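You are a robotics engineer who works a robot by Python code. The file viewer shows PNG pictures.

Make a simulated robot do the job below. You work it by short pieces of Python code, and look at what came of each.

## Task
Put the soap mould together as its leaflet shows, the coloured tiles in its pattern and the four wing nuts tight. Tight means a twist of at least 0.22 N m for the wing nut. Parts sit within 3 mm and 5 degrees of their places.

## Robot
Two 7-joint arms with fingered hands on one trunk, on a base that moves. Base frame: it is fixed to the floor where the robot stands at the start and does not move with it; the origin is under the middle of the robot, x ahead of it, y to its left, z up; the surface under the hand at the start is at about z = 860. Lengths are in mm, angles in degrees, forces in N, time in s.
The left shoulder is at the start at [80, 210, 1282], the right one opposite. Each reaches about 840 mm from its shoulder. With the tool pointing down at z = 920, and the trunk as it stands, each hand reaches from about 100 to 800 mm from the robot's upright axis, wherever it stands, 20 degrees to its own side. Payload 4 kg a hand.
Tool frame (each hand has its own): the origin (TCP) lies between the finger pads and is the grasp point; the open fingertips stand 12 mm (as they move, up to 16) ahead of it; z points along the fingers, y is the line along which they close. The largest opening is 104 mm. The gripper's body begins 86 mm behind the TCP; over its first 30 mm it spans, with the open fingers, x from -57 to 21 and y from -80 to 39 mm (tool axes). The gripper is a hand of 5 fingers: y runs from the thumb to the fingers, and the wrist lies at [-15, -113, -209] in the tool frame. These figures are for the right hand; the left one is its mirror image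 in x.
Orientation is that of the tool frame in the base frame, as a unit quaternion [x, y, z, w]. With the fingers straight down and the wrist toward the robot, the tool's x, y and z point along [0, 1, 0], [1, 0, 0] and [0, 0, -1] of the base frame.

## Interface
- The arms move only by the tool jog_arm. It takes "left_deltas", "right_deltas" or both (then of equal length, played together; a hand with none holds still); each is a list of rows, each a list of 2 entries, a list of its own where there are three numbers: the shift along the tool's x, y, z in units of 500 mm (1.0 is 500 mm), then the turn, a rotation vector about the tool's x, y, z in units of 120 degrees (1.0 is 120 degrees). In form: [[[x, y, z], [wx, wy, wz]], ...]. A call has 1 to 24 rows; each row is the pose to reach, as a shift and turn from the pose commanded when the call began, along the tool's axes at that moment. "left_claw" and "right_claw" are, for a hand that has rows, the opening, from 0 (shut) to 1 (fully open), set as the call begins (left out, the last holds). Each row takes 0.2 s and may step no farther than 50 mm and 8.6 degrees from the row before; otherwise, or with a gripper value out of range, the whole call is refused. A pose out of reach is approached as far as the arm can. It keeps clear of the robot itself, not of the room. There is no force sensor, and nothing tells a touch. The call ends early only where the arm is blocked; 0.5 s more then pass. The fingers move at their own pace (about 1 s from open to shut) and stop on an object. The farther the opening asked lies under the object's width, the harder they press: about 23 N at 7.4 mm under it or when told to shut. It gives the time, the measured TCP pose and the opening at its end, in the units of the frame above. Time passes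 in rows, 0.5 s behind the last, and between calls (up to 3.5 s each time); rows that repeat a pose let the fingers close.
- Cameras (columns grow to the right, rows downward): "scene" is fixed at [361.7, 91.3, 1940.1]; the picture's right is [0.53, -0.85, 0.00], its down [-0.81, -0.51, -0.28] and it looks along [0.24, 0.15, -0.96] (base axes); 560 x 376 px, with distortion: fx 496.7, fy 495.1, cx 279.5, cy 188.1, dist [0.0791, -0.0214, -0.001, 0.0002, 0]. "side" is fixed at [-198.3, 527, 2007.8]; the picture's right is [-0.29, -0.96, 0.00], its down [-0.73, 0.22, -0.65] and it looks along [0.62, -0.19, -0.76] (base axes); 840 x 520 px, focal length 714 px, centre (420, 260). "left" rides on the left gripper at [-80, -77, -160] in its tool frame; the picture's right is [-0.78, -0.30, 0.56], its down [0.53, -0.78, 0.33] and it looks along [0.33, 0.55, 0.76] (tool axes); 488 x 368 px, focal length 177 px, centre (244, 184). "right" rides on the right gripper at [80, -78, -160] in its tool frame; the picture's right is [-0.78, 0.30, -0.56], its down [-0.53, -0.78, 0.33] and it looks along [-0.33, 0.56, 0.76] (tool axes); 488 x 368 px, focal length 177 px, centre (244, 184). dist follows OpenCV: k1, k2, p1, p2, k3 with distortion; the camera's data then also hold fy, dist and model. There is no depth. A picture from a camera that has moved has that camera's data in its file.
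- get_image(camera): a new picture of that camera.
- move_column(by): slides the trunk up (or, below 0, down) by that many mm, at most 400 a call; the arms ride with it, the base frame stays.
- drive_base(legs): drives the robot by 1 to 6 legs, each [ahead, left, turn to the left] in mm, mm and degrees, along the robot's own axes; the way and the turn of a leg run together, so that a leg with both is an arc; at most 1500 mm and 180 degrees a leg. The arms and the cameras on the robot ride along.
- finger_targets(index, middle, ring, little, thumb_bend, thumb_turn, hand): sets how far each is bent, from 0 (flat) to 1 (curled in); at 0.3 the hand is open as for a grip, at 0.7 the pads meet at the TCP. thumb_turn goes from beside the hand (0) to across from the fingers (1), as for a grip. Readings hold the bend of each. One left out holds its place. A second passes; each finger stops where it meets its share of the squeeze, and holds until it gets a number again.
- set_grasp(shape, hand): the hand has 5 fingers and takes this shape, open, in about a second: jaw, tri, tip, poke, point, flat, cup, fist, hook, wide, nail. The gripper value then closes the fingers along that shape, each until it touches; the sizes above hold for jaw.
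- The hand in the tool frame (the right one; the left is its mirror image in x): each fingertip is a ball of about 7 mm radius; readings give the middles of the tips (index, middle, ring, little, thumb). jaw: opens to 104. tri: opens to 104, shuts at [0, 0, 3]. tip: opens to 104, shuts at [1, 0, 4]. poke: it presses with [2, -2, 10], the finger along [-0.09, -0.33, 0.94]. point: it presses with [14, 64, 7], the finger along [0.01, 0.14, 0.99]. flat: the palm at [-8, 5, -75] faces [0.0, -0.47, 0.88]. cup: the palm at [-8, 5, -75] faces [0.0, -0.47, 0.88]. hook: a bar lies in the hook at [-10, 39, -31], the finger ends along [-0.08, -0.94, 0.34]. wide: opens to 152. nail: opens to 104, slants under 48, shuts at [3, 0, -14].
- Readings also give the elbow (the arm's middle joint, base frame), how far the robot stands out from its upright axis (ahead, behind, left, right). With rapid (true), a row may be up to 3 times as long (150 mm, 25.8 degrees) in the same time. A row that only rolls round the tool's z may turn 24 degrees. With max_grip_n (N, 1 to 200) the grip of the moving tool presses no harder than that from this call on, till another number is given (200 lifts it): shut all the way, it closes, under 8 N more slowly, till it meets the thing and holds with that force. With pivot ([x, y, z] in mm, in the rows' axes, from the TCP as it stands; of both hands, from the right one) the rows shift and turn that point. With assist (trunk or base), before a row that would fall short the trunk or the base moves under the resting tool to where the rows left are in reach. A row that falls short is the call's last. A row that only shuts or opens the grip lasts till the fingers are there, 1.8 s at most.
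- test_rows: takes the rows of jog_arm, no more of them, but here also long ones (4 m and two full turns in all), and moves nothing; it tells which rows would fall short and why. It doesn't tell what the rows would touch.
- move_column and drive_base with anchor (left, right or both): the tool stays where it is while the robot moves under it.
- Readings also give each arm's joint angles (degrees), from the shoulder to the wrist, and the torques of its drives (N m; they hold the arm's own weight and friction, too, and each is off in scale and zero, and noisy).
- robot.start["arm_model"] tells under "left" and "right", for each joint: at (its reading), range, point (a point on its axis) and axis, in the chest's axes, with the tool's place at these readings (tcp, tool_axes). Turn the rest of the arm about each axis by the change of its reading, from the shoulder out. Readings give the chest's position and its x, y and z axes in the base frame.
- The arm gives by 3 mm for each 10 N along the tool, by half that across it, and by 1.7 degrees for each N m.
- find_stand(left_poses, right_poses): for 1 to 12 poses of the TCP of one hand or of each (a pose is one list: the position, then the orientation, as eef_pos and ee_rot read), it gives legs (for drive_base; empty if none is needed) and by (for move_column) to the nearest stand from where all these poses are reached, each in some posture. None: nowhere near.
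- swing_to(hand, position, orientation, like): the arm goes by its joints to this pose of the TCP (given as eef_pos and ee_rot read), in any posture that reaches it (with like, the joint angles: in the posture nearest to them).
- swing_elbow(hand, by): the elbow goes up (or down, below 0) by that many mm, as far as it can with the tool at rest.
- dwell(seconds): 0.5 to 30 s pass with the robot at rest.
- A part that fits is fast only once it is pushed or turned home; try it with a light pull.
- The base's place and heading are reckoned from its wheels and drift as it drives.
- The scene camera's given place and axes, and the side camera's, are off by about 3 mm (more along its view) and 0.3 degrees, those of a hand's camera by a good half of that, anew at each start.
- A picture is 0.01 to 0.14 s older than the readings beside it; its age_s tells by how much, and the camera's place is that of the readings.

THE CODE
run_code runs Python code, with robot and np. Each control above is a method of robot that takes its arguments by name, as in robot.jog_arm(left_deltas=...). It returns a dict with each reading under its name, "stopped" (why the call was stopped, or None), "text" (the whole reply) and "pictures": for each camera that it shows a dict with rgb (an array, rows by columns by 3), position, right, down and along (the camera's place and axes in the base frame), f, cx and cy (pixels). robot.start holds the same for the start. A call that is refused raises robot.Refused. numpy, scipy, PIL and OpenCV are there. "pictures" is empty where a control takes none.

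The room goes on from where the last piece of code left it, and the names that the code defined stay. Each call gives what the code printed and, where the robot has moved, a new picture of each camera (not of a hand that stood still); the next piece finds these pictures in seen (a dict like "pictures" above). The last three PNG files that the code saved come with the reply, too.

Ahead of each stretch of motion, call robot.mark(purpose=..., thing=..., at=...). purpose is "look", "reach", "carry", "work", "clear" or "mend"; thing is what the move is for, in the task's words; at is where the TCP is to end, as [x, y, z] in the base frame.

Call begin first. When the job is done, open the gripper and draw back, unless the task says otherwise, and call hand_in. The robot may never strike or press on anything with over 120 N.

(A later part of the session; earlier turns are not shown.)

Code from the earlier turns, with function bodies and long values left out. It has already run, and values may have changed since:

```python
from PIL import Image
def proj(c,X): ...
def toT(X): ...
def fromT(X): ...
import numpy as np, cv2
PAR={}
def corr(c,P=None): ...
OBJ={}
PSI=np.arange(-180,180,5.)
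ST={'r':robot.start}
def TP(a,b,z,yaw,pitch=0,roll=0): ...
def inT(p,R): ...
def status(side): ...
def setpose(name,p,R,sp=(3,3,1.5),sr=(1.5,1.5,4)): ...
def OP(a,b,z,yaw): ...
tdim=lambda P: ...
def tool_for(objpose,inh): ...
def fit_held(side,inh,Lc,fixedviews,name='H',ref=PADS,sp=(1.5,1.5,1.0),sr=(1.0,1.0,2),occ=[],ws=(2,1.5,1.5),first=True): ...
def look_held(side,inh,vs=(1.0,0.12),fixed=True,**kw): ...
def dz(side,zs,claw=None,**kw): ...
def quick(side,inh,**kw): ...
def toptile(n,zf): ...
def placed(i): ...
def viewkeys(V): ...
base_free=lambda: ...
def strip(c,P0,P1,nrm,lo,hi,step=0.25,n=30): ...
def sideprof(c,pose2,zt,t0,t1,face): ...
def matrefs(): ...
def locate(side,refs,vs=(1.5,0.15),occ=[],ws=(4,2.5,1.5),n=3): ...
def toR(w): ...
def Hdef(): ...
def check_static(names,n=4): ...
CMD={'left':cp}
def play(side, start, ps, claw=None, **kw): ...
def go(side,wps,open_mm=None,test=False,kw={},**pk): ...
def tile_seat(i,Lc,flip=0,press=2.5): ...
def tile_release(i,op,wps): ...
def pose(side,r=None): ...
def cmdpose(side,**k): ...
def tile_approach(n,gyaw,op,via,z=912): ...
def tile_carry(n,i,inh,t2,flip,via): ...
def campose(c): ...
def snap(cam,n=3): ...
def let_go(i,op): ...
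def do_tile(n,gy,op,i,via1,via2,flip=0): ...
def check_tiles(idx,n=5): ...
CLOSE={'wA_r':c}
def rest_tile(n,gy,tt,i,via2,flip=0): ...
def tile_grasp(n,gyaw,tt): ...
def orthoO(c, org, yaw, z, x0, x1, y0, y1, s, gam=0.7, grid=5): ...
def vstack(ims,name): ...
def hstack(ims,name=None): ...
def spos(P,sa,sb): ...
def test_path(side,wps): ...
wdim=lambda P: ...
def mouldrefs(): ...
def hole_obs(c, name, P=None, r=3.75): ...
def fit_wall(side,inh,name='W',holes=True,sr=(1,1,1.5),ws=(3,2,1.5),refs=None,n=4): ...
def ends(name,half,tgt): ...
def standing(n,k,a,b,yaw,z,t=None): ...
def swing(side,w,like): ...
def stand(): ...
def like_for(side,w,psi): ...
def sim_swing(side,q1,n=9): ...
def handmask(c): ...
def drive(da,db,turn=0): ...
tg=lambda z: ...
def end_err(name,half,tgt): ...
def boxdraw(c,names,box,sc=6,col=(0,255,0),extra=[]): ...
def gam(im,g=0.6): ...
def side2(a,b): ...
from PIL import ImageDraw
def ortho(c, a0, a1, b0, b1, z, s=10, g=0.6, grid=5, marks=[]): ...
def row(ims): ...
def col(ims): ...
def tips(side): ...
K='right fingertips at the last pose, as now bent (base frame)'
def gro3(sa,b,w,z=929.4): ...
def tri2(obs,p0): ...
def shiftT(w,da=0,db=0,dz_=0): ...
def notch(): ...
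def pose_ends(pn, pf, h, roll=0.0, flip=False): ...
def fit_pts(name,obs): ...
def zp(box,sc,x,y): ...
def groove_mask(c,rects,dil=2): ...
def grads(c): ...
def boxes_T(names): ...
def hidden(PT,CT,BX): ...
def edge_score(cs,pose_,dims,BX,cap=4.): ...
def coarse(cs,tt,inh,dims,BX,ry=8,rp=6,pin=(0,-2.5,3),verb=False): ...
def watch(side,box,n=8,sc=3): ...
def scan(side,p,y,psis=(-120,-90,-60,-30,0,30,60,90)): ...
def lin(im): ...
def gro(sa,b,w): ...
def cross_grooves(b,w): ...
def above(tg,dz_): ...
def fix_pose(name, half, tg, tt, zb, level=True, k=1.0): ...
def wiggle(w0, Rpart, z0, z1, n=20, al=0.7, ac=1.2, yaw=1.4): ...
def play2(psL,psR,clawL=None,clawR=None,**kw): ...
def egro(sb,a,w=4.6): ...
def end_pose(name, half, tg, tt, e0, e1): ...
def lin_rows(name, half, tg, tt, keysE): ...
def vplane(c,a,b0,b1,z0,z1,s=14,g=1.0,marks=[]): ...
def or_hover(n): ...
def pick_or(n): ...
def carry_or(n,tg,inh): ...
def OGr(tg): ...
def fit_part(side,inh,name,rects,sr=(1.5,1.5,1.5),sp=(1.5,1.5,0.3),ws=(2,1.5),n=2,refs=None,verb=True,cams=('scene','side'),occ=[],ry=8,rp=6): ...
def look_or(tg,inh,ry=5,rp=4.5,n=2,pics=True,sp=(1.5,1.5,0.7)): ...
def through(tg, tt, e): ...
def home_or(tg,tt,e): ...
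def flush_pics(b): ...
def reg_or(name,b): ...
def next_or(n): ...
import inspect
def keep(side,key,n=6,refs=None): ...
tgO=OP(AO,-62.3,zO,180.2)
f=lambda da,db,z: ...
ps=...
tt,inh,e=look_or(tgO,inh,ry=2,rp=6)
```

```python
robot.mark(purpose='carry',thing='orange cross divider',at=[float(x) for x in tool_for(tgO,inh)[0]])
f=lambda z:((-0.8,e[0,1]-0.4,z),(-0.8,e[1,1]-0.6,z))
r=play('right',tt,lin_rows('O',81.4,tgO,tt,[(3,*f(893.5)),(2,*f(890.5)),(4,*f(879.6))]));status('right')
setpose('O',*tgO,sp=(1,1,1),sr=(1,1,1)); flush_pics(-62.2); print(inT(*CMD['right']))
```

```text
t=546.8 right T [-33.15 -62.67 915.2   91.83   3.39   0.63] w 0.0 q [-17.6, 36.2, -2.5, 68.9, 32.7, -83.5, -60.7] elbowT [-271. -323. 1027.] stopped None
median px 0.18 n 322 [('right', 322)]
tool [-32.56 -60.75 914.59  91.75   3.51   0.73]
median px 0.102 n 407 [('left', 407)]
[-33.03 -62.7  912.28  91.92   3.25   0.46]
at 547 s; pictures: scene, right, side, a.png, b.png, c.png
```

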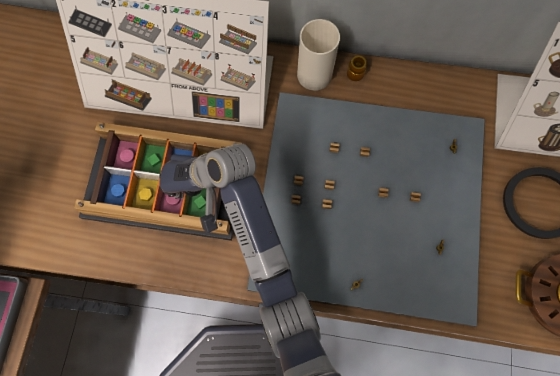

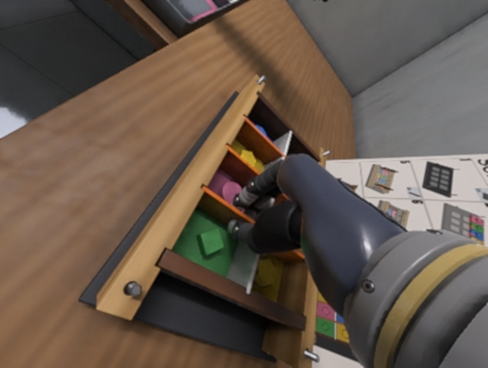

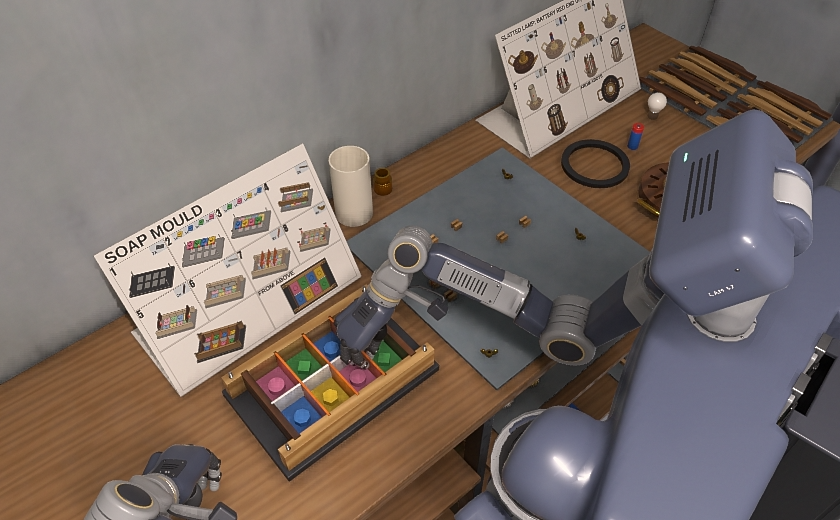

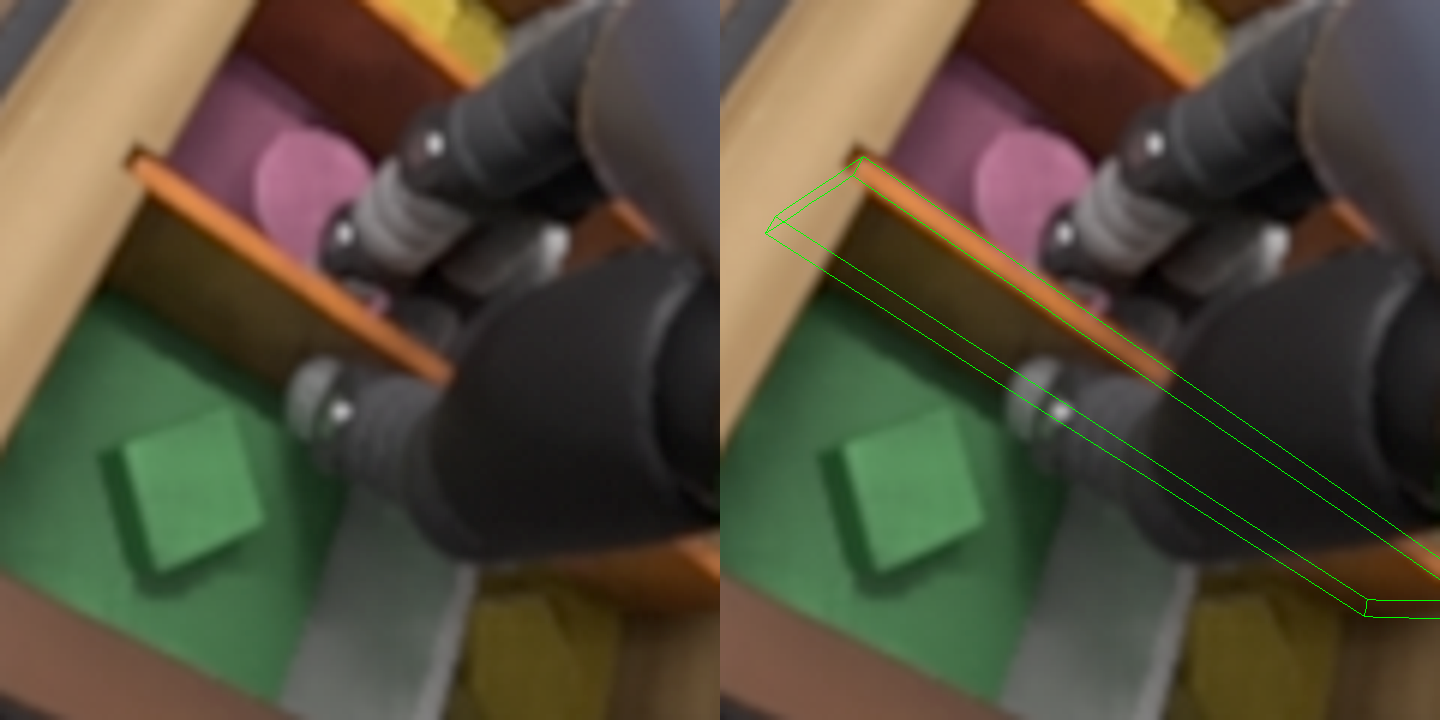

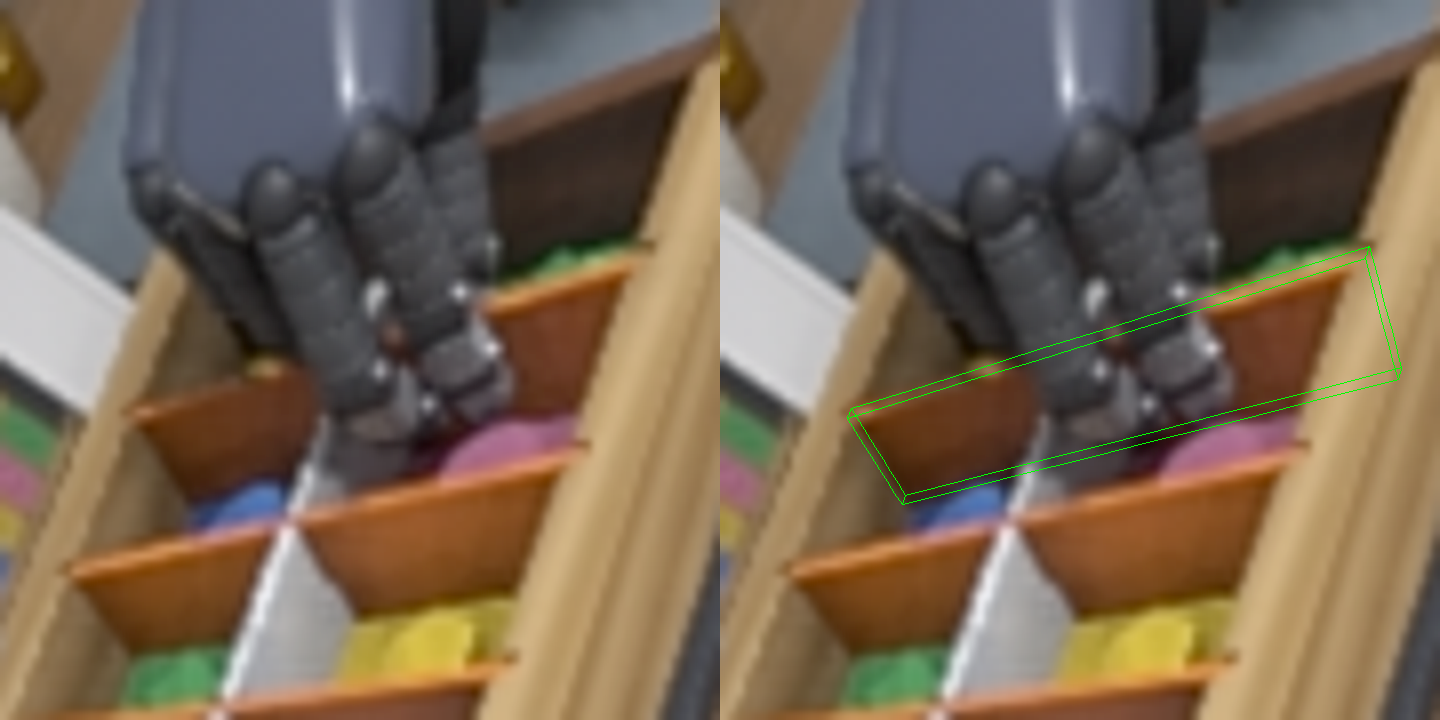

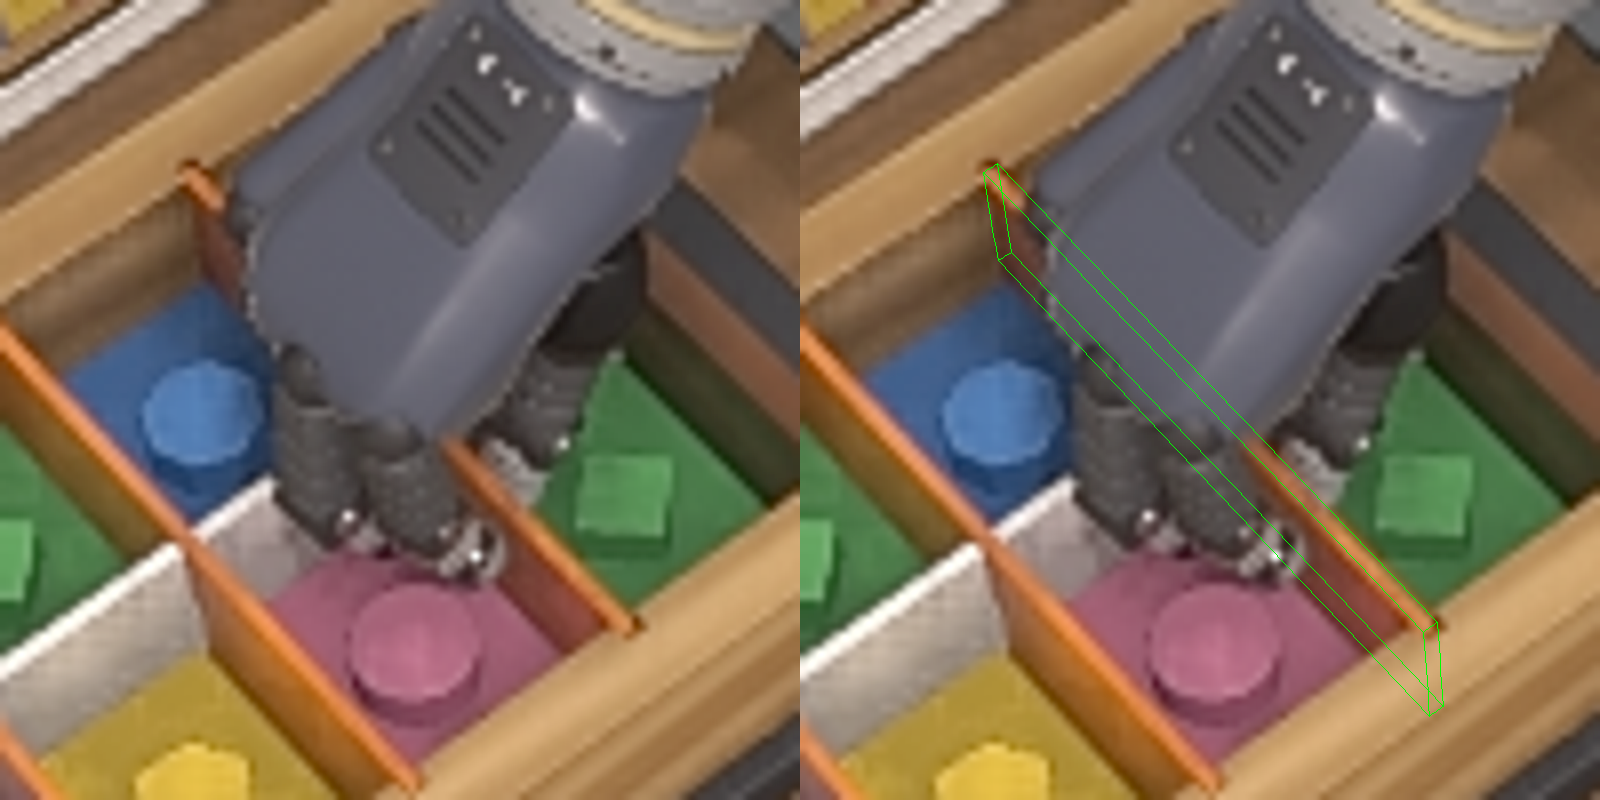

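```python
reg_or('O3',-62.2)
CLOSE['sc_o3']=snap('scene',10);CLOSE['sd_o3']=snap('side',10)
NUT0={'nut1':(-150,-258),'nut2':(-172,-446),'nut3':(-65,-618),'nut4':(172,-634)}
views=[]
for k,c in CLOSE.items():
    cc=corr(c,PAR) if 'vid' in c else c
    H,W=np.asarray(c['rgb']).shape[:2]
    for n,(a,b) in NUT0.items():
        P=fromT(np.array([a,b,877.]));u=proj(cc,P)[0];dist=np.linalg.norm(P-cc['position']);dep=(P-cc['position'])@cc['along']
        if dep>0 and 8<u[0]<W-8 and 8<u[1]<H-8: views.append((n,k,u,dist,dep/cc['f']))
for v in sorted(views,key=lambda v:(v[0],v[4])): print(v[0],v[1],v[2].round(),round(v[3]),round(v[4],2))
def nutcrop(k,n,half=28,size=300):
    c=CLOSE[k];cc=corr(c,PAR) if 'vid' in c else c;a,b=NUT0[n];P=fromT(np.array([a,b,877.]));u=proj(cc,P)[0];dep=(P-cc['position'])@cc['along'];m=half*cc['f']/dep*1.15
    im=Image.fromarray(np.clip(np.asarray(c['rgb']),0,255).astype(np.uint8)).crop((int(u[0]-m),int(u[1]-m),int(u[0]+m),int(u[1]+m))).resize((size,size),Image.BICUBIC);im=gam(im,.6);ImageDraw.Draw(im).text((3,3),n+' '+k,fill=(255,255,0));return im
rows_=[]
for n in NUT0:
    vs=sorted([v for v in views if v[0]==n],key=lambda v:v[4])[:6]
    rows_.append(row([nutcrop(v[1],n,size=260) for v in vs]))
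col(rows_).save('a.png')
```

```text
nut1 e2h [262. 334.] 264 1.13
nut1 wA [174. 307.] 361 1.59
nut1 sd_or3h [487. 351.] 1356 1.87
nut1 sd_o3 [487. 351.] 1356 1.87
nut1 grn1 [158. 232.] 385 1.9
nut1 sc_or3h [269. 261.] 1074 2.14
nut1 sc_o3 [269. 261.] 1074 2.14
nut1 r1 [220.  24.] 558 2.33
nut1 r0 [137.  52.] 697 2.85
nut2 wA [276. 271.] 238 1.19
nut2 grn1 [211. 320.] 271 1.2
nut2 r1 [164.  40.] 408 1.69
nut2 sd_or3h [564. 306.] 1439 1.97
nut2 sd_o3 [564. 306.] 1439 1.97
nut2 sc_or3h [355. 285.] 1080 2.11
nut2 sc_o3 [355. 285.] 1080 2.11
nut2 r0 [130. 104.] 560 2.5
nut3 yel2 [391. 118.] 237 0.99
nut3 wA_r [301. 171.] 224 1.2
nut3 wA [352. 124.] 266 1.24
nut3 or3h [264. 346.] 306 1.27
nut3 r1 [162. 144.] 263 1.32
nut3 sd_or3h [580. 234.] 1573 2.15
nut3 sd_o3 [580. 234.] 1573 2.15
nut3 sc_or3h [441. 247.] 1132 2.15
nut3 sc_o3 [441. 247.] 1132 2.15
nut3 r0 [181. 169.] 487 2.59
nut4 pink2 [306. 178.] 216 1.15
nut4 yel2 [213. 198.] 284 1.58
nut4 r1 [284. 239.] 319 1.68
nut4 or3p [313. 194.] 355 1.87
nut4 wA [277.  52.] 441 1.98
nut4 or3h [298. 198.] 378 2.04
nut4 wA_r [197. 140.] 389 2.07
nut4 sc_or3h [455. 146.] 1206 2.28
nut4 sc_o3 [455. 146.] 1206 2.28
nut4 sd_or3h [507. 173.] 1681 2.32
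nut4 sd_o3 [507. 173.] 1681 2.32
nut4 r0 [254. 176.] 595 3.36
at 547 s; pictures: a.png
```

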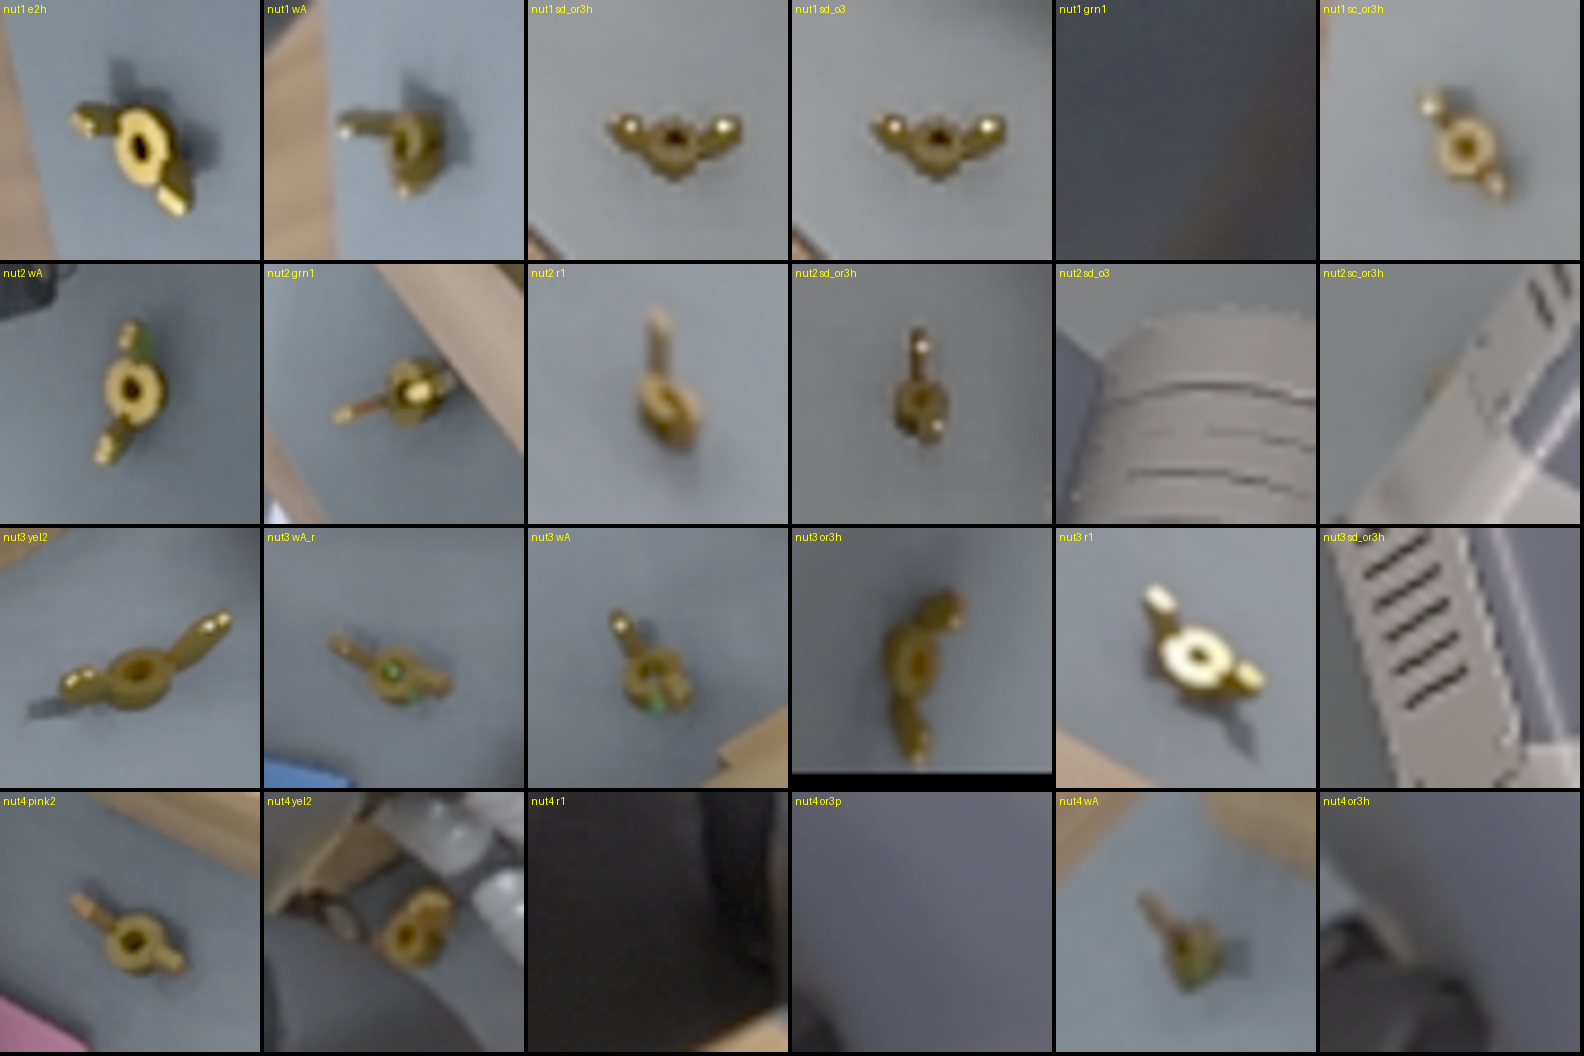

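```python
from scipy.optimize import least_squares
import cv2
NS=dict(r0=7.5,r1=7.0,h=8.0,t=3.5,wr=12.0,wz=9.5,wl=8.0,ww=4.0,wa=50.0,pw=2.6)
def nut_parts(S):
    th=np.linspace(0,2*np.pi,20,endpoint=False)
    hub=np.r_[np.c_[S['r0']*np.cos(th),S['r0']*np.sin(th),0*th],np.c_[S['r1']*np.cos(th),S['r1']*np.sin(th),S['h']+0*th]]
    c,s=np.cos(th),np.sin(th);x=S['wl']*np.sign(c)*abs(c)**(2/S['pw']);y=S['ww']*np.sign(s)*abs(s)**(2/S['pw']);A=np.radians(S['wa'])
    r=S['wr']+x*np.cos(A)-y*np.sin(A);z=S['wz']+x*np.sin(A)+y*np.cos(A)
    w=np.r_[np.c_[r,0*r+S['t']/2,z],np.c_[r,0*r-S['t']/2,z]]
    return [hub,w,w*[-1,1,1]]
def nut_world(S,p,R): return [P@R.T+p for P in nut_parts(S)]
def sil(cc,parts,box,ss=6,blur=0.7):
    W,H=box[2]-box[0],box[3]-box[1];im=np.zeros((H*ss,W*ss),np.uint8)
    for P in parts:
        u=(proj(cc,P)-box[:2]+.5)*ss-.5;h=cv2.convexHull(u.astype(np.float32)).reshape(-1,2)
        m=np.zeros_like(im);cv2.fillConvexPoly(m,np.round(h*16).astype(np.int32),255,cv2.LINE_AA,4);im=np.maximum(im,m)
    x=cv2.GaussianBlur(im.astype(np.float32)/255,(0,0),blur*ss);return cv2.resize(x,(W,H),interpolation=cv2.INTER_AREA)
def alpha(c,box):
    x=np.asarray(c['rgb']).astype(float)[box[1]:box[3],box[0]:box[2]];s=(x[...,0]-x[...,2])/(x[...,0]+x[...,2]+1)
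    bg=np.median(s);bb=np.median(x.reshape(-1,3),0)
    ch=(x[...,0]-x[...,2])-bg*(x[...,0]+x[...,2])
    top=np.percentile(ch[ch>0.4*ch.max()],35)
    return np.clip(ch/top,0,1)
NV={'nut1':['e2h','wA','sd_o3','sc_or3h'],'nut2':['wA','r1','sd_or3h','sc_o3'],'nut3':['yel2','wA_r','wA','r1','or3h','sc_o3','sd_o3'],'nut4':['pink2','wA','sc_o3','sd_o3']}
def nview(k,n):
    c=CLOSE[k];cc=corr(c,PAR) if 'vid' in c else c;a,b=NUT0[n];P=fromT(np.array([a,b,877.]));u=proj(cc,P)[0];dep=(P-cc['position'])@cc['along'];m=int(24*cc['f']/dep*1.15)
    H,W=np.asarray(c['rgb']).shape[:2];box=np.array([max(0,int(u[0])-m),max(0,int(u[1])-m),min(W,int(u[0])+m),min(H,int(u[1])+m)]);return dict(k=k,n=n,c=c,cc=cc,box=box,al=alpha(c,box))
VW=[nview(k,n) for n in NV for k in NV[n]]
def tile_(v,parts=None,size=220):
    b=v['box'];im=Image.fromarray(np.clip(np.asarray(v['c']['rgb']),0,255).astype(np.uint8)).crop(tuple(b));sc=size/im.width;im=gam(im.resize((size,int(im.height*sc)),Image.BICUBIC),.6);dr=ImageDraw.Draw(im)
    for P in parts or []:
        u=(proj(v['cc'],P)+v.get('du',0)-b[:2]+.5)*sc;h=cv2.convexHull(u.astype(np.float32)).reshape(-1,2);dr.line([tuple(q) for q in np.r_[h,h[:1]]],fill=(0,255,0))
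    dr.text((2,2),v['n']+' '+v['k'],fill=(255,255,0));return im
col([row([Image.fromarray((v['al']*255).astype(np.uint8)).resize((220,220),Image.BICUBIC).convert('RGB') for v in VW if v['n']==n]) for n in NV]).save('a.png')
print([(k,'vid' in c,c.get('name')) for k,c in CLOSE.items()])
```

```text
[('wA_r', True, 'left'), ('yel2', True, 'left'), ('pink2', True, 'left'), ('grn1', True, 'left'), ('wA', True, 'left'), ('r0', True, 'right'), ('r1', True, 'right'), ('e2h', True, 'left'), ('or3h', True, 'right'), ('sc_or3h', True, 'scene'), ('sd_or3h', True, 'side'), ('or3p', True, 'right'), ('sc_o3', True, 'scene'), ('sd_o3', True, 'side')]
at 547 s; pictures: a.png
```

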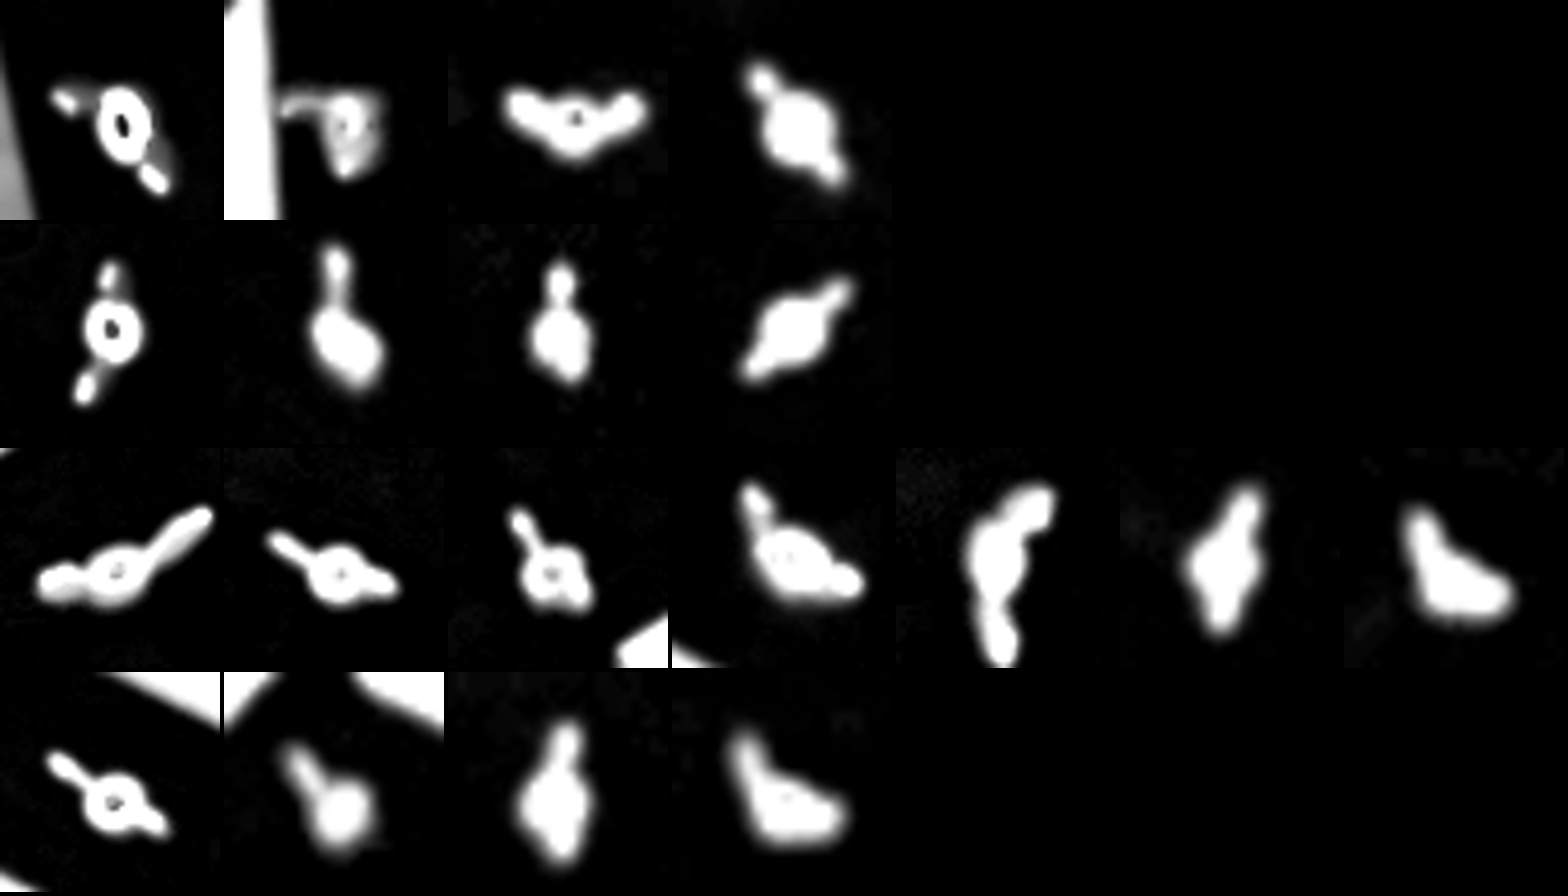

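```python
def chans(v):
    b=v['box'];x=np.asarray(v['c']['rgb']).astype(float)[b[1]:b[3],b[0]:b[2]];M=np.median(x.reshape(-1,3),0)
    ch=(x[...,0]-x[...,2])-(M[0]-M[2])/(M[0]+M[2])*(x[...,0]+x[...,2]);v['ch']=ch/np.percentile(ch,97);v['bd']=(M[2]-x[...,2])/M[2]
    lab,n=ndi.label(v['al']>0.25);cy,cx=np.array(lab.shape)//2;keep_=np.zeros_like(lab,bool)
    for i in range(1,n+1):
        m=lab==i;yy,xx=np.nonzero(m)
        if not(m[0].sum()+m[-1].sum()+m[:,0].sum()+m[:,-1].sum()>4): keep_|=m
    v['w']=~ndi.binary_dilation((lab>0)&~keep_,iterations=2)
import scipy.ndimage as ndi
for v in VW: chans(v)
ZM=870.3
NP={n:[*NUT0[n],y] for n,y in (('nut1',50),('nut2',-35),('nut3',-5),('nut4',0))}
SK=['r0','r1','h','t','wr','wz','wl','ww','wa']
def unpack(x):
    S=dict(NS);S.update(zip(SK,x[:9]));P={n:x[9+3*i:12+3*i] for i,n in enumerate(NV)};return S,P,x[21:].reshape(-1,2)
def vres(v,S,p,du):
    parts=nut_world(S,*OP(p[0],p[1],ZM,p[2]));cc=dict(v['cc']);cc['cx']=cc['cx']+du[0];cc['cy']=cc['cy']+du[1]
    o=[]
    for ch,bl,wt in (('ch',0.9,0.6),('bd',0.6,1.0)):
        s=sil(cc,parts,v['box'],blur=bl);y=v[ch];w=v['w']
        if ch=='bd':
            if v['k'] in('e2h','r1','sc_or3h') or (v['k'],v['n'])==('wA','nut2'): wt=0.25
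            g=np.percentile(y[w],98.5)
        else: g=(s*y*w).sum()/(s*s*w).sum()
        o.append((wt*(s-y/g))[w])
    return np.concatenate(o)
def res(x):
    S,P,DU=unpack(x);return np.concatenate([vres(v,S,P[v['n']],DU[i]) for i,v in enumerate(VW)]+[DU.ravel()*0.5,[(S['r0']-S['r1'])*0.3]])
x0=np.r_[[NS[k] for k in SK],np.concatenate([NP[n] for n in NV]),np.zeros(2*len(VW))]
steps=np.r_[[.2]*8,1.5,[.25,.25,2]*4,[.15]*(2*len(VW))]
def jac(x):
    S,P,DU=unpack(x);base=[vres(v,S,P[v['n']],DU[i]) for i,v in enumerate(VW)];off=np.cumsum([0]+[len(b) for b in base]);r0=res(x);J=np.zeros((len(r0),len(x)))
    for j in range(len(x)):
        xp=x.copy();xp[j]+=steps[j];xm=x.copy();xm[j]-=steps[j];Sp,Pp,Dp=unpack(xp);Sm,Pm,Dm=unpack(xm)
        for i,v in enumerate(VW):
            if j<9 or (j<21 and list(NV)[(j-9)//3]==v['n']) or (j>=21 and (j-21)//2==i): J[off[i]:off[i+1],j]=(vres(v,Sp,Pp[v['n']],Dp[i])-vres(v,Sm,Pm[v['n']],Dm[i]))/(2*steps[j])
        if j>=21: J[off[-1]+j-21,j]=0.5
    J[-1,0]=.3;J[-1,1]=-.3;return J
import time;t0=time.time()
o=least_squares(res,x0,jac=jac,loss='soft_l1',f_scale=0.25,max_nfev=14,x_scale=steps);S,P,DU=unpack(o.x);print(time.time()-t0,{k:round(v,2) for k,v in S.items()},P);print(DU.round(1).tolist())
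for i,v in enumerate(VW): v['du']=DU[i]
col([row([tile_(v,nut_world(S,*OP(*P[n][:2],ZM,P[n][2]))) for v in VW if v['n']==n]) for n in NV]).save('a.png')
pp=nut_parts(S)[1];print('wing r',pp[:,0].min(),pp[:,0].max(),'z',pp[:,2].min(),pp[:,2].max())
```

```text
19.464051008224487 {'r0': np.float64(6.71), 'r1': np.float64(6.85), 'h': np.float64(6.0), 't': np.float64(2.69), 'wr': np.float64(10.97), 'wz': np.float64(8.6), 'wl': np.float64(7.33), 'ww': np.float64(3.63), 'wa': np.float64(58.19), 'pw': 2.6} {'nut1': array([-152.09, -257.59,   46.11]), 'nut2': array([-170.16, -445.5 ,  -41.58]), 'nut3': array([ -65.14, -615.39,   -7.38]), 'nut4': array([ 169.84, -631.36,    3.48])}
[[0.1, 0.6], [-0.3, 0.0], [0.8, -0.2], [1.0, 0.2], [-0.7, -0.1], [-0.1, -1.5], [0.2, -0.2], [0.7, 0.1], [-1.0, 0.3], [-0.0, -0.3], [-0.0, -0.1], [0.8, -0.4], [0.3, 0.2], [0.0, -0.0], [-0.1, 0.2], [-0.1, -0.2], [0.2, 0.1], [-0.1, 0.0], [-0.2, 0.3]]
wing r 5.6413240577804435 16.30399147318688 z 1.830812697532631 15.372489142589785
at 547 s; pictures: a.png
```

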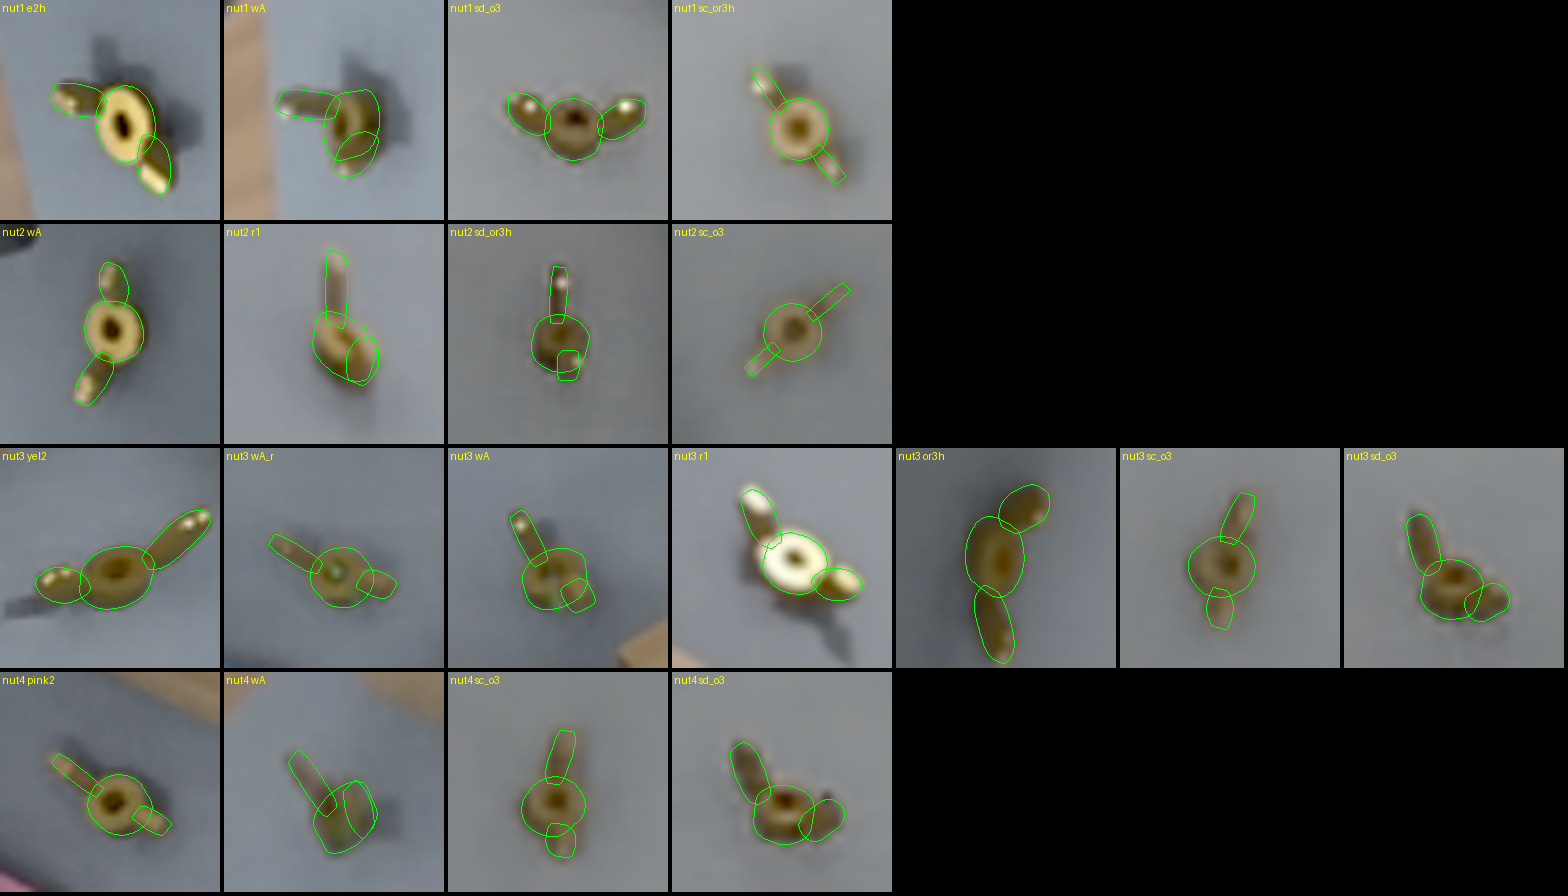

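```python
NS.update({k:float(v) for k,v in S.items()});NP={n:[float(x) for x in P[n]] for n in P}
c=keep('right','o3home',10,refs=mouldrefs())
ims=[]
for i in range(4):
    pts=toT(OBJ['stud%d'%i]['f'](PAR));ctr=pts.mean(0);print(i,ctr.round(2),pts[:,2].min(),pts[:,2].max())
    cc=corr(c,PAR);Pw=fromT(np.array([ctr[0],ctr[1],936.]));u=proj(cc,Pw)[0];dep=(Pw-cc['position'])@cc['along'];m=int(20*cc['f']/dep)
    a,b=boxdraw(c,['stud%d'%i],(int(u[0])-m,int(u[1])-m,int(u[0])+m,int(u[1])+m),int(200/m));ims.append(col([gam(a,.7),gam(b,.7)]))
row(ims).save('a.png')
am=robot.start['arm_model']['right'];print(am if not isinstance(am,dict) else {k:am[k] for k in am})
```

```text
0 [ 80.57 143.68 911.97] 880.9999999994004 942.9401986330187
1 [  80.03 -148.66  911.97] 880.9999999994004 942.9401986330187
2 [-95.07 144.01 911.97] 880.9999999994004 942.9401986330187
3 [ -95.61 -148.33  911.97] 880.9999999994004 942.9401986330187
{'at': [-50.79, 56.29, 26.4, 100.93, -41.13, -109.78, -1.19], 'range': [[-107.0, 107.0], [-66.0, 124.0], [-147.0, 147.0], [2.0, 147.0], [-164.0, 164.0], [-115.0, 115.0], [-172.0, 172.0]], 'point': [[77.4, -212.1, 69.9], [77.5, -212.0, -0.1], [125.0, -153.9, -49.9], [222.5, -20.5, -180.9], [262.0, -35.6, -92.5], [373.3, -39.9, 78.5], [415.6, -39.8, 22.7]], 'axis': [[0.0019, 0.0016, -1.0], [0.7748, -0.6322, 0.0005], [0.5269, 0.6454, -0.553], [0.5387, -0.7569, -0.37], [0.5455, -0.0213, 0.8378], [-0.0165, -0.9998, -0.0146], [0.6039, 0.0017, -0.797]], 'slides': [False, False, False, False, False, False, False], 'tcp': [487.3, -24.5, -130.4], 'tool_axes': [[0.0, 1.0, 0.0021], [1.0, 0.0, 0.0027], [0.0027, 0.0021, -1.0]]}
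at 547 s; pictures: a.png
```

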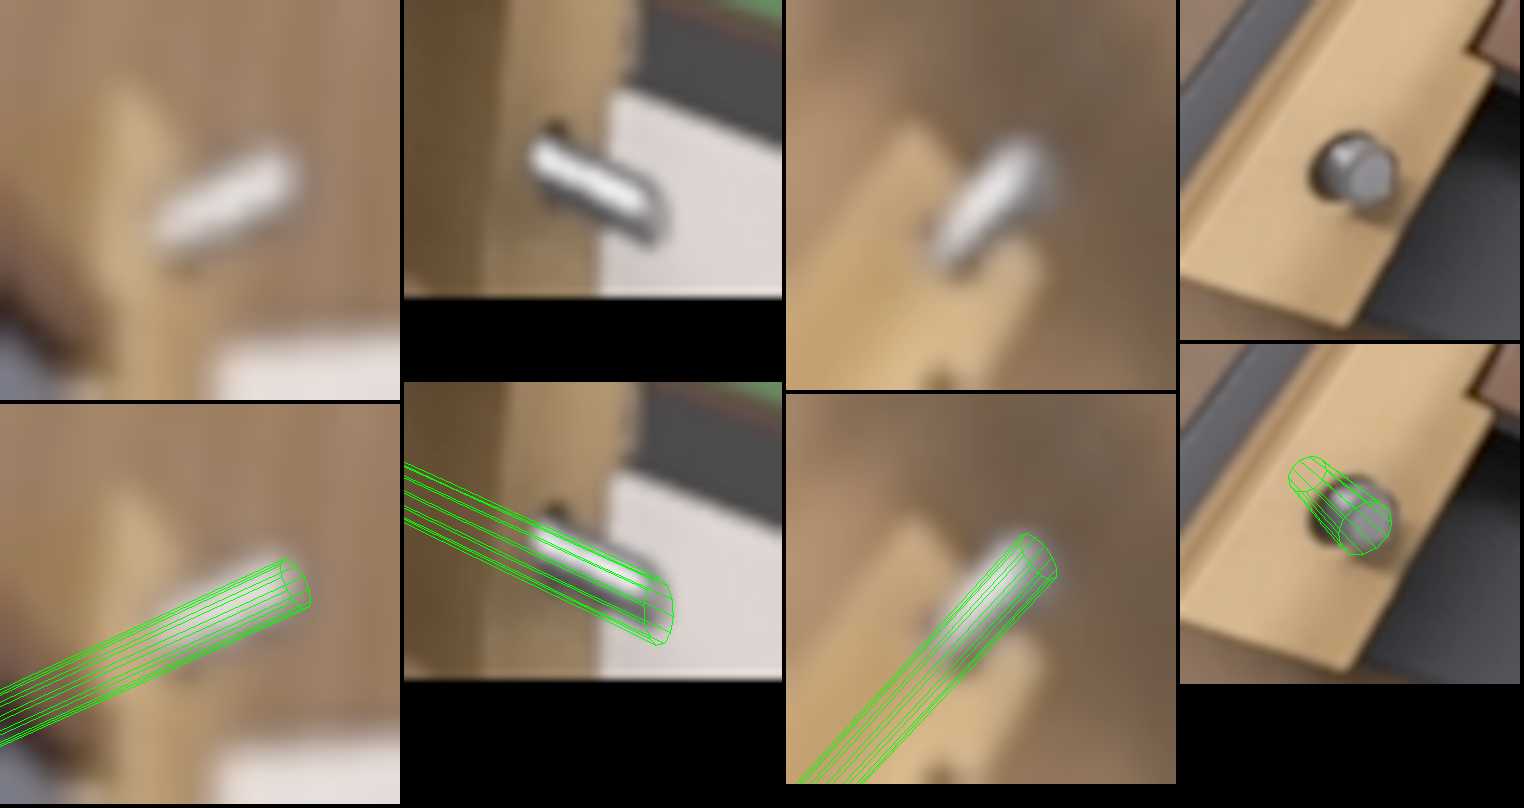

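```python
T_=[];F_=[]
for i in range(30):
    r=tips('right');T_.append(r['right_joint torques']);F_.append(r['right_fingertips'])
T_=np.array(T_);F_=np.array(F_);print(T_.mean(0).round(3),T_.std(0).round(3));print(F_.mean(0).round(2));print(F_.std(0).round(2));print(r['time'],list(r.keys()))
STUD={i:toT(OBJ['stud%d'%i]['f'](PAR)).mean(0)[:2] for i in range(4)}
print(stand())
for n,ys in (('nut3',(82.6,-97.4)),('nut4',(93.5,-86.5)),('nut1',(136,-44)),('nut2',(48,-132))):
    for y in ys:
        try: print(n,y,scan('right',[*NP[n][:2],882],y)[0])
        except Exception as ex: print(n,y,'out')
for i in (3,1):
    for y in (150,120,90,45,0,-45,-75,-90,-120):
        try: print('stud',i,y,scan('right',[*STUD[i],952],y)[0])
        except Exception as ex: print('stud',i,y,'out')
```

```text
Traceback (most recent call last):
  File "code169", line 3, in <module>
    r=tips('right');T_.append(r['right_joint torques']);F_.append(r['right_fingertips'])
                              ~^^^^^^^^^^^^^^^^^^^^^^^
KeyError: 'right_joint torques'
at 547 s; pictures: scene, side
```

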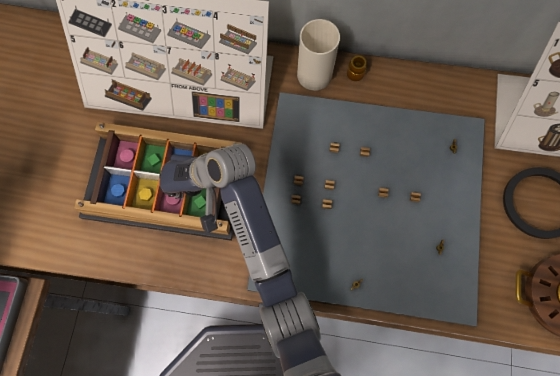

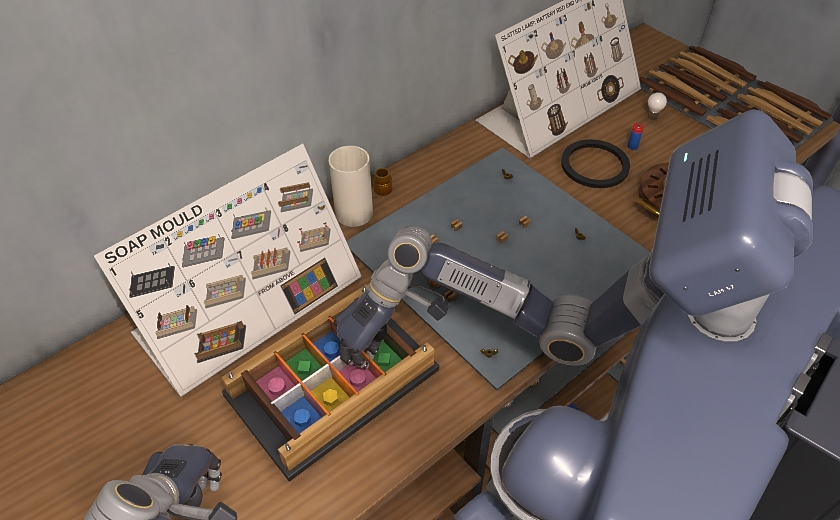

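```python
print(r.keys());print(r['text'])
g=robot.get_image(camera='right');print(g.keys());print(g['text'])
STUD={i:toT(OBJ['stud%d'%i]['f'](PAR)).mean(0)[:2] for i in range(4)}
print(stand())
for n,ys in (('nut3',(82.6,-97.4)),('nut4',(93.5,-86.5)),('nut1',(136,-44)),('nut2',(48,-132))):
    for y in ys:
        try: print(n,y,scan('right',[*NP[n][:2],882],y)[0])
        except Exception as ex: print(n,y,'out')
for i in (3,1):
    for y in (150,120,90,45,0,-45,-75,-90,-120):
        try: print('stud',i,y,scan('right',[*STUD[i],952],y)[0])
        except Exception as ex: print('stud',i,y,'out')
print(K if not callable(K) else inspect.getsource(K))
```

```text
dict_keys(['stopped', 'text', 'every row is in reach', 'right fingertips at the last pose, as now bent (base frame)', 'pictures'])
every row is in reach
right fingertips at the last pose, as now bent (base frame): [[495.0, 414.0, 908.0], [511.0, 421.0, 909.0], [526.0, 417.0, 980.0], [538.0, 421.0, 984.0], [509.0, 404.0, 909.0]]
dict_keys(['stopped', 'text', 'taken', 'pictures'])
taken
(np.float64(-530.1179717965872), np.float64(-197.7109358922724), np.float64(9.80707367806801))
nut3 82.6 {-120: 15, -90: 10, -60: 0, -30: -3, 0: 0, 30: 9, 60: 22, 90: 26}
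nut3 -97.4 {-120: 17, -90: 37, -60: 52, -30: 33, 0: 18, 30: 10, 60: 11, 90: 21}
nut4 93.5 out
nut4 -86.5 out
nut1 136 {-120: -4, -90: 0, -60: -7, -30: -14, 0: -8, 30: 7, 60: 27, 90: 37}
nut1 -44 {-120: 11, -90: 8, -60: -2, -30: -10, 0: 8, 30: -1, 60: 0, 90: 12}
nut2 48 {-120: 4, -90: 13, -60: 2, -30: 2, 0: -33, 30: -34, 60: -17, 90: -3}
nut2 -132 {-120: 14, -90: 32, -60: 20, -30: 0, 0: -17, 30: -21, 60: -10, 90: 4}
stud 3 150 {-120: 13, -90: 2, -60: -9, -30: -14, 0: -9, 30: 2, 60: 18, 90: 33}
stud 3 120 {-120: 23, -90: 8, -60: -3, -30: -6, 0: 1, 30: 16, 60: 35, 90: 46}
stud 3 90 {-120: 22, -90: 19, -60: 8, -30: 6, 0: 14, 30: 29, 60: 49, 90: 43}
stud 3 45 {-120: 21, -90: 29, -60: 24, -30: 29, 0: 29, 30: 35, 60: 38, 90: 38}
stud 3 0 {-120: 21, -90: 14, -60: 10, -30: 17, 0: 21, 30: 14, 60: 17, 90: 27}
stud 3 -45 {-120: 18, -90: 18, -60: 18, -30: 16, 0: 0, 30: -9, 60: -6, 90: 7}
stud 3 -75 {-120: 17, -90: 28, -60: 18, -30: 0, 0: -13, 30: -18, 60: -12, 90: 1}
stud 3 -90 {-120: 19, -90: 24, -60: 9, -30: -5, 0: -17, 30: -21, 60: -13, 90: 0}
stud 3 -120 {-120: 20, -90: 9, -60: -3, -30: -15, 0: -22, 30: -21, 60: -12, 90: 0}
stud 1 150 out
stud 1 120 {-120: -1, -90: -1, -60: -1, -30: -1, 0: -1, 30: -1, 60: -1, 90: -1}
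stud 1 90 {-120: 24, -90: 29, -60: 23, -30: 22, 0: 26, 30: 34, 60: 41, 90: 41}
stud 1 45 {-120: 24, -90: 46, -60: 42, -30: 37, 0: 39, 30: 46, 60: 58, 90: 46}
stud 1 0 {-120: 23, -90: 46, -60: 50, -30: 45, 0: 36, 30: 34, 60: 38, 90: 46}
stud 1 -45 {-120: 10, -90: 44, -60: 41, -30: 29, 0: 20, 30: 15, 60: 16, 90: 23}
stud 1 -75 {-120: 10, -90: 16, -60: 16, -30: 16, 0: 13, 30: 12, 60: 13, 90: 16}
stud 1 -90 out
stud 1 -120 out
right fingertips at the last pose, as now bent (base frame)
at 547 s; pictures: none, as the robot has not moved
```

```python
def nut_tool(n,yaw,z,off=(0,-1.7)):
    # tool pose with the nut's axis at tool (x,y)=off
    w=TP(NP[n][0],NP[n][1],z,yaw);return (w[0]-w[1]@np.array([off[0],off[1],0.]),w[1])
c0=inT(*CMD['right'])
for yaw in (82.6,-97.4):
    wh=nut_tool('nut3',yaw,905);p_=inT(*wh)
    mid=[TP(-50,-340,985,(90+yaw)/2)]
    wps=[shiftT(CMD['right'],0,0,66)]+mid+[TP(p_[0],p_[1]+15,960,yaw),wh,nut_tool('nut3',yaw,881)]
    r=go('right',wps,test=True)
    wps2=wps+[nut_tool('nut3',yaw,960),TP(-90,-380,985,(100+yaw)/2),TP(*STUD[3],975,100),TP(*STUD[3],953,100),TP(*STUD[3],953,20),TP(*STUD[3],953,-50)]
    r=go('right',wps2,test=True)
    m,q,E=scan('right',[*NP['nut3'][:2],882],yaw)
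    for ps_ in (-60,-30,0,30,60): i=np.argmin(abs(PSI-ps_));print(yaw,ps_,q[i].round())
m,q,E=scan('right',c0[:3],c0[3]);i=np.argmin(np.abs(q-np.array(ST['r']['right_joint angles'])).sum(1));print('psi now',PSI[i])
```

```text
18 rows: every row is in reach
48 rows: every row is in reach
82.6 -60 [  27.   58.   72.   51.  -34. -114. -145.]
82.6 -30 [  36.   47.   39.   51.   -1. -118. -132.]
82.6 0 [  53.   43.    0.   51.   32. -115. -118.]
82.6 30 [  71.   47.  -39.   51.   63. -105. -108.]
82.6 60 [  80.   58.  -72.   51.   90.  -93. -105.]
30 rows: right hand would fall short: row 21, 22, 23, 24 (row 21: joint 6, 7 at its end (1 is at the shoulder); short by 7.0 mm and 86.0 degrees; another posture of the arm reaches the last pose; with assist the robot looks for a place from which the rows are in reach)
75 rows: right hand would fall short: row 9, 10 (row 9: joint 6, 7 at its end (1 is at the shoulder); short by 20.0 mm and 85.0 degrees; another posture of the arm reaches the last pose; with assist the robot looks for a place from which the rows are in reach)
-97.4 -60 [-23.  50.  89.  85. -79. -63.  52.]
-97.4 -30 [-14.  31.  60.  85. -59. -81.  60.]
-97.4 0 [ 27.  20.   0.  85. -37. -96.  73.]
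-97.4 30 [  68.   31.  -60.   85.  -11. -105.   92.]
-97.4 60 [  76.   50.  -89.   85.   16. -104.  113.]
psi now 0.0
at 547 s; pictures: scene, side
```

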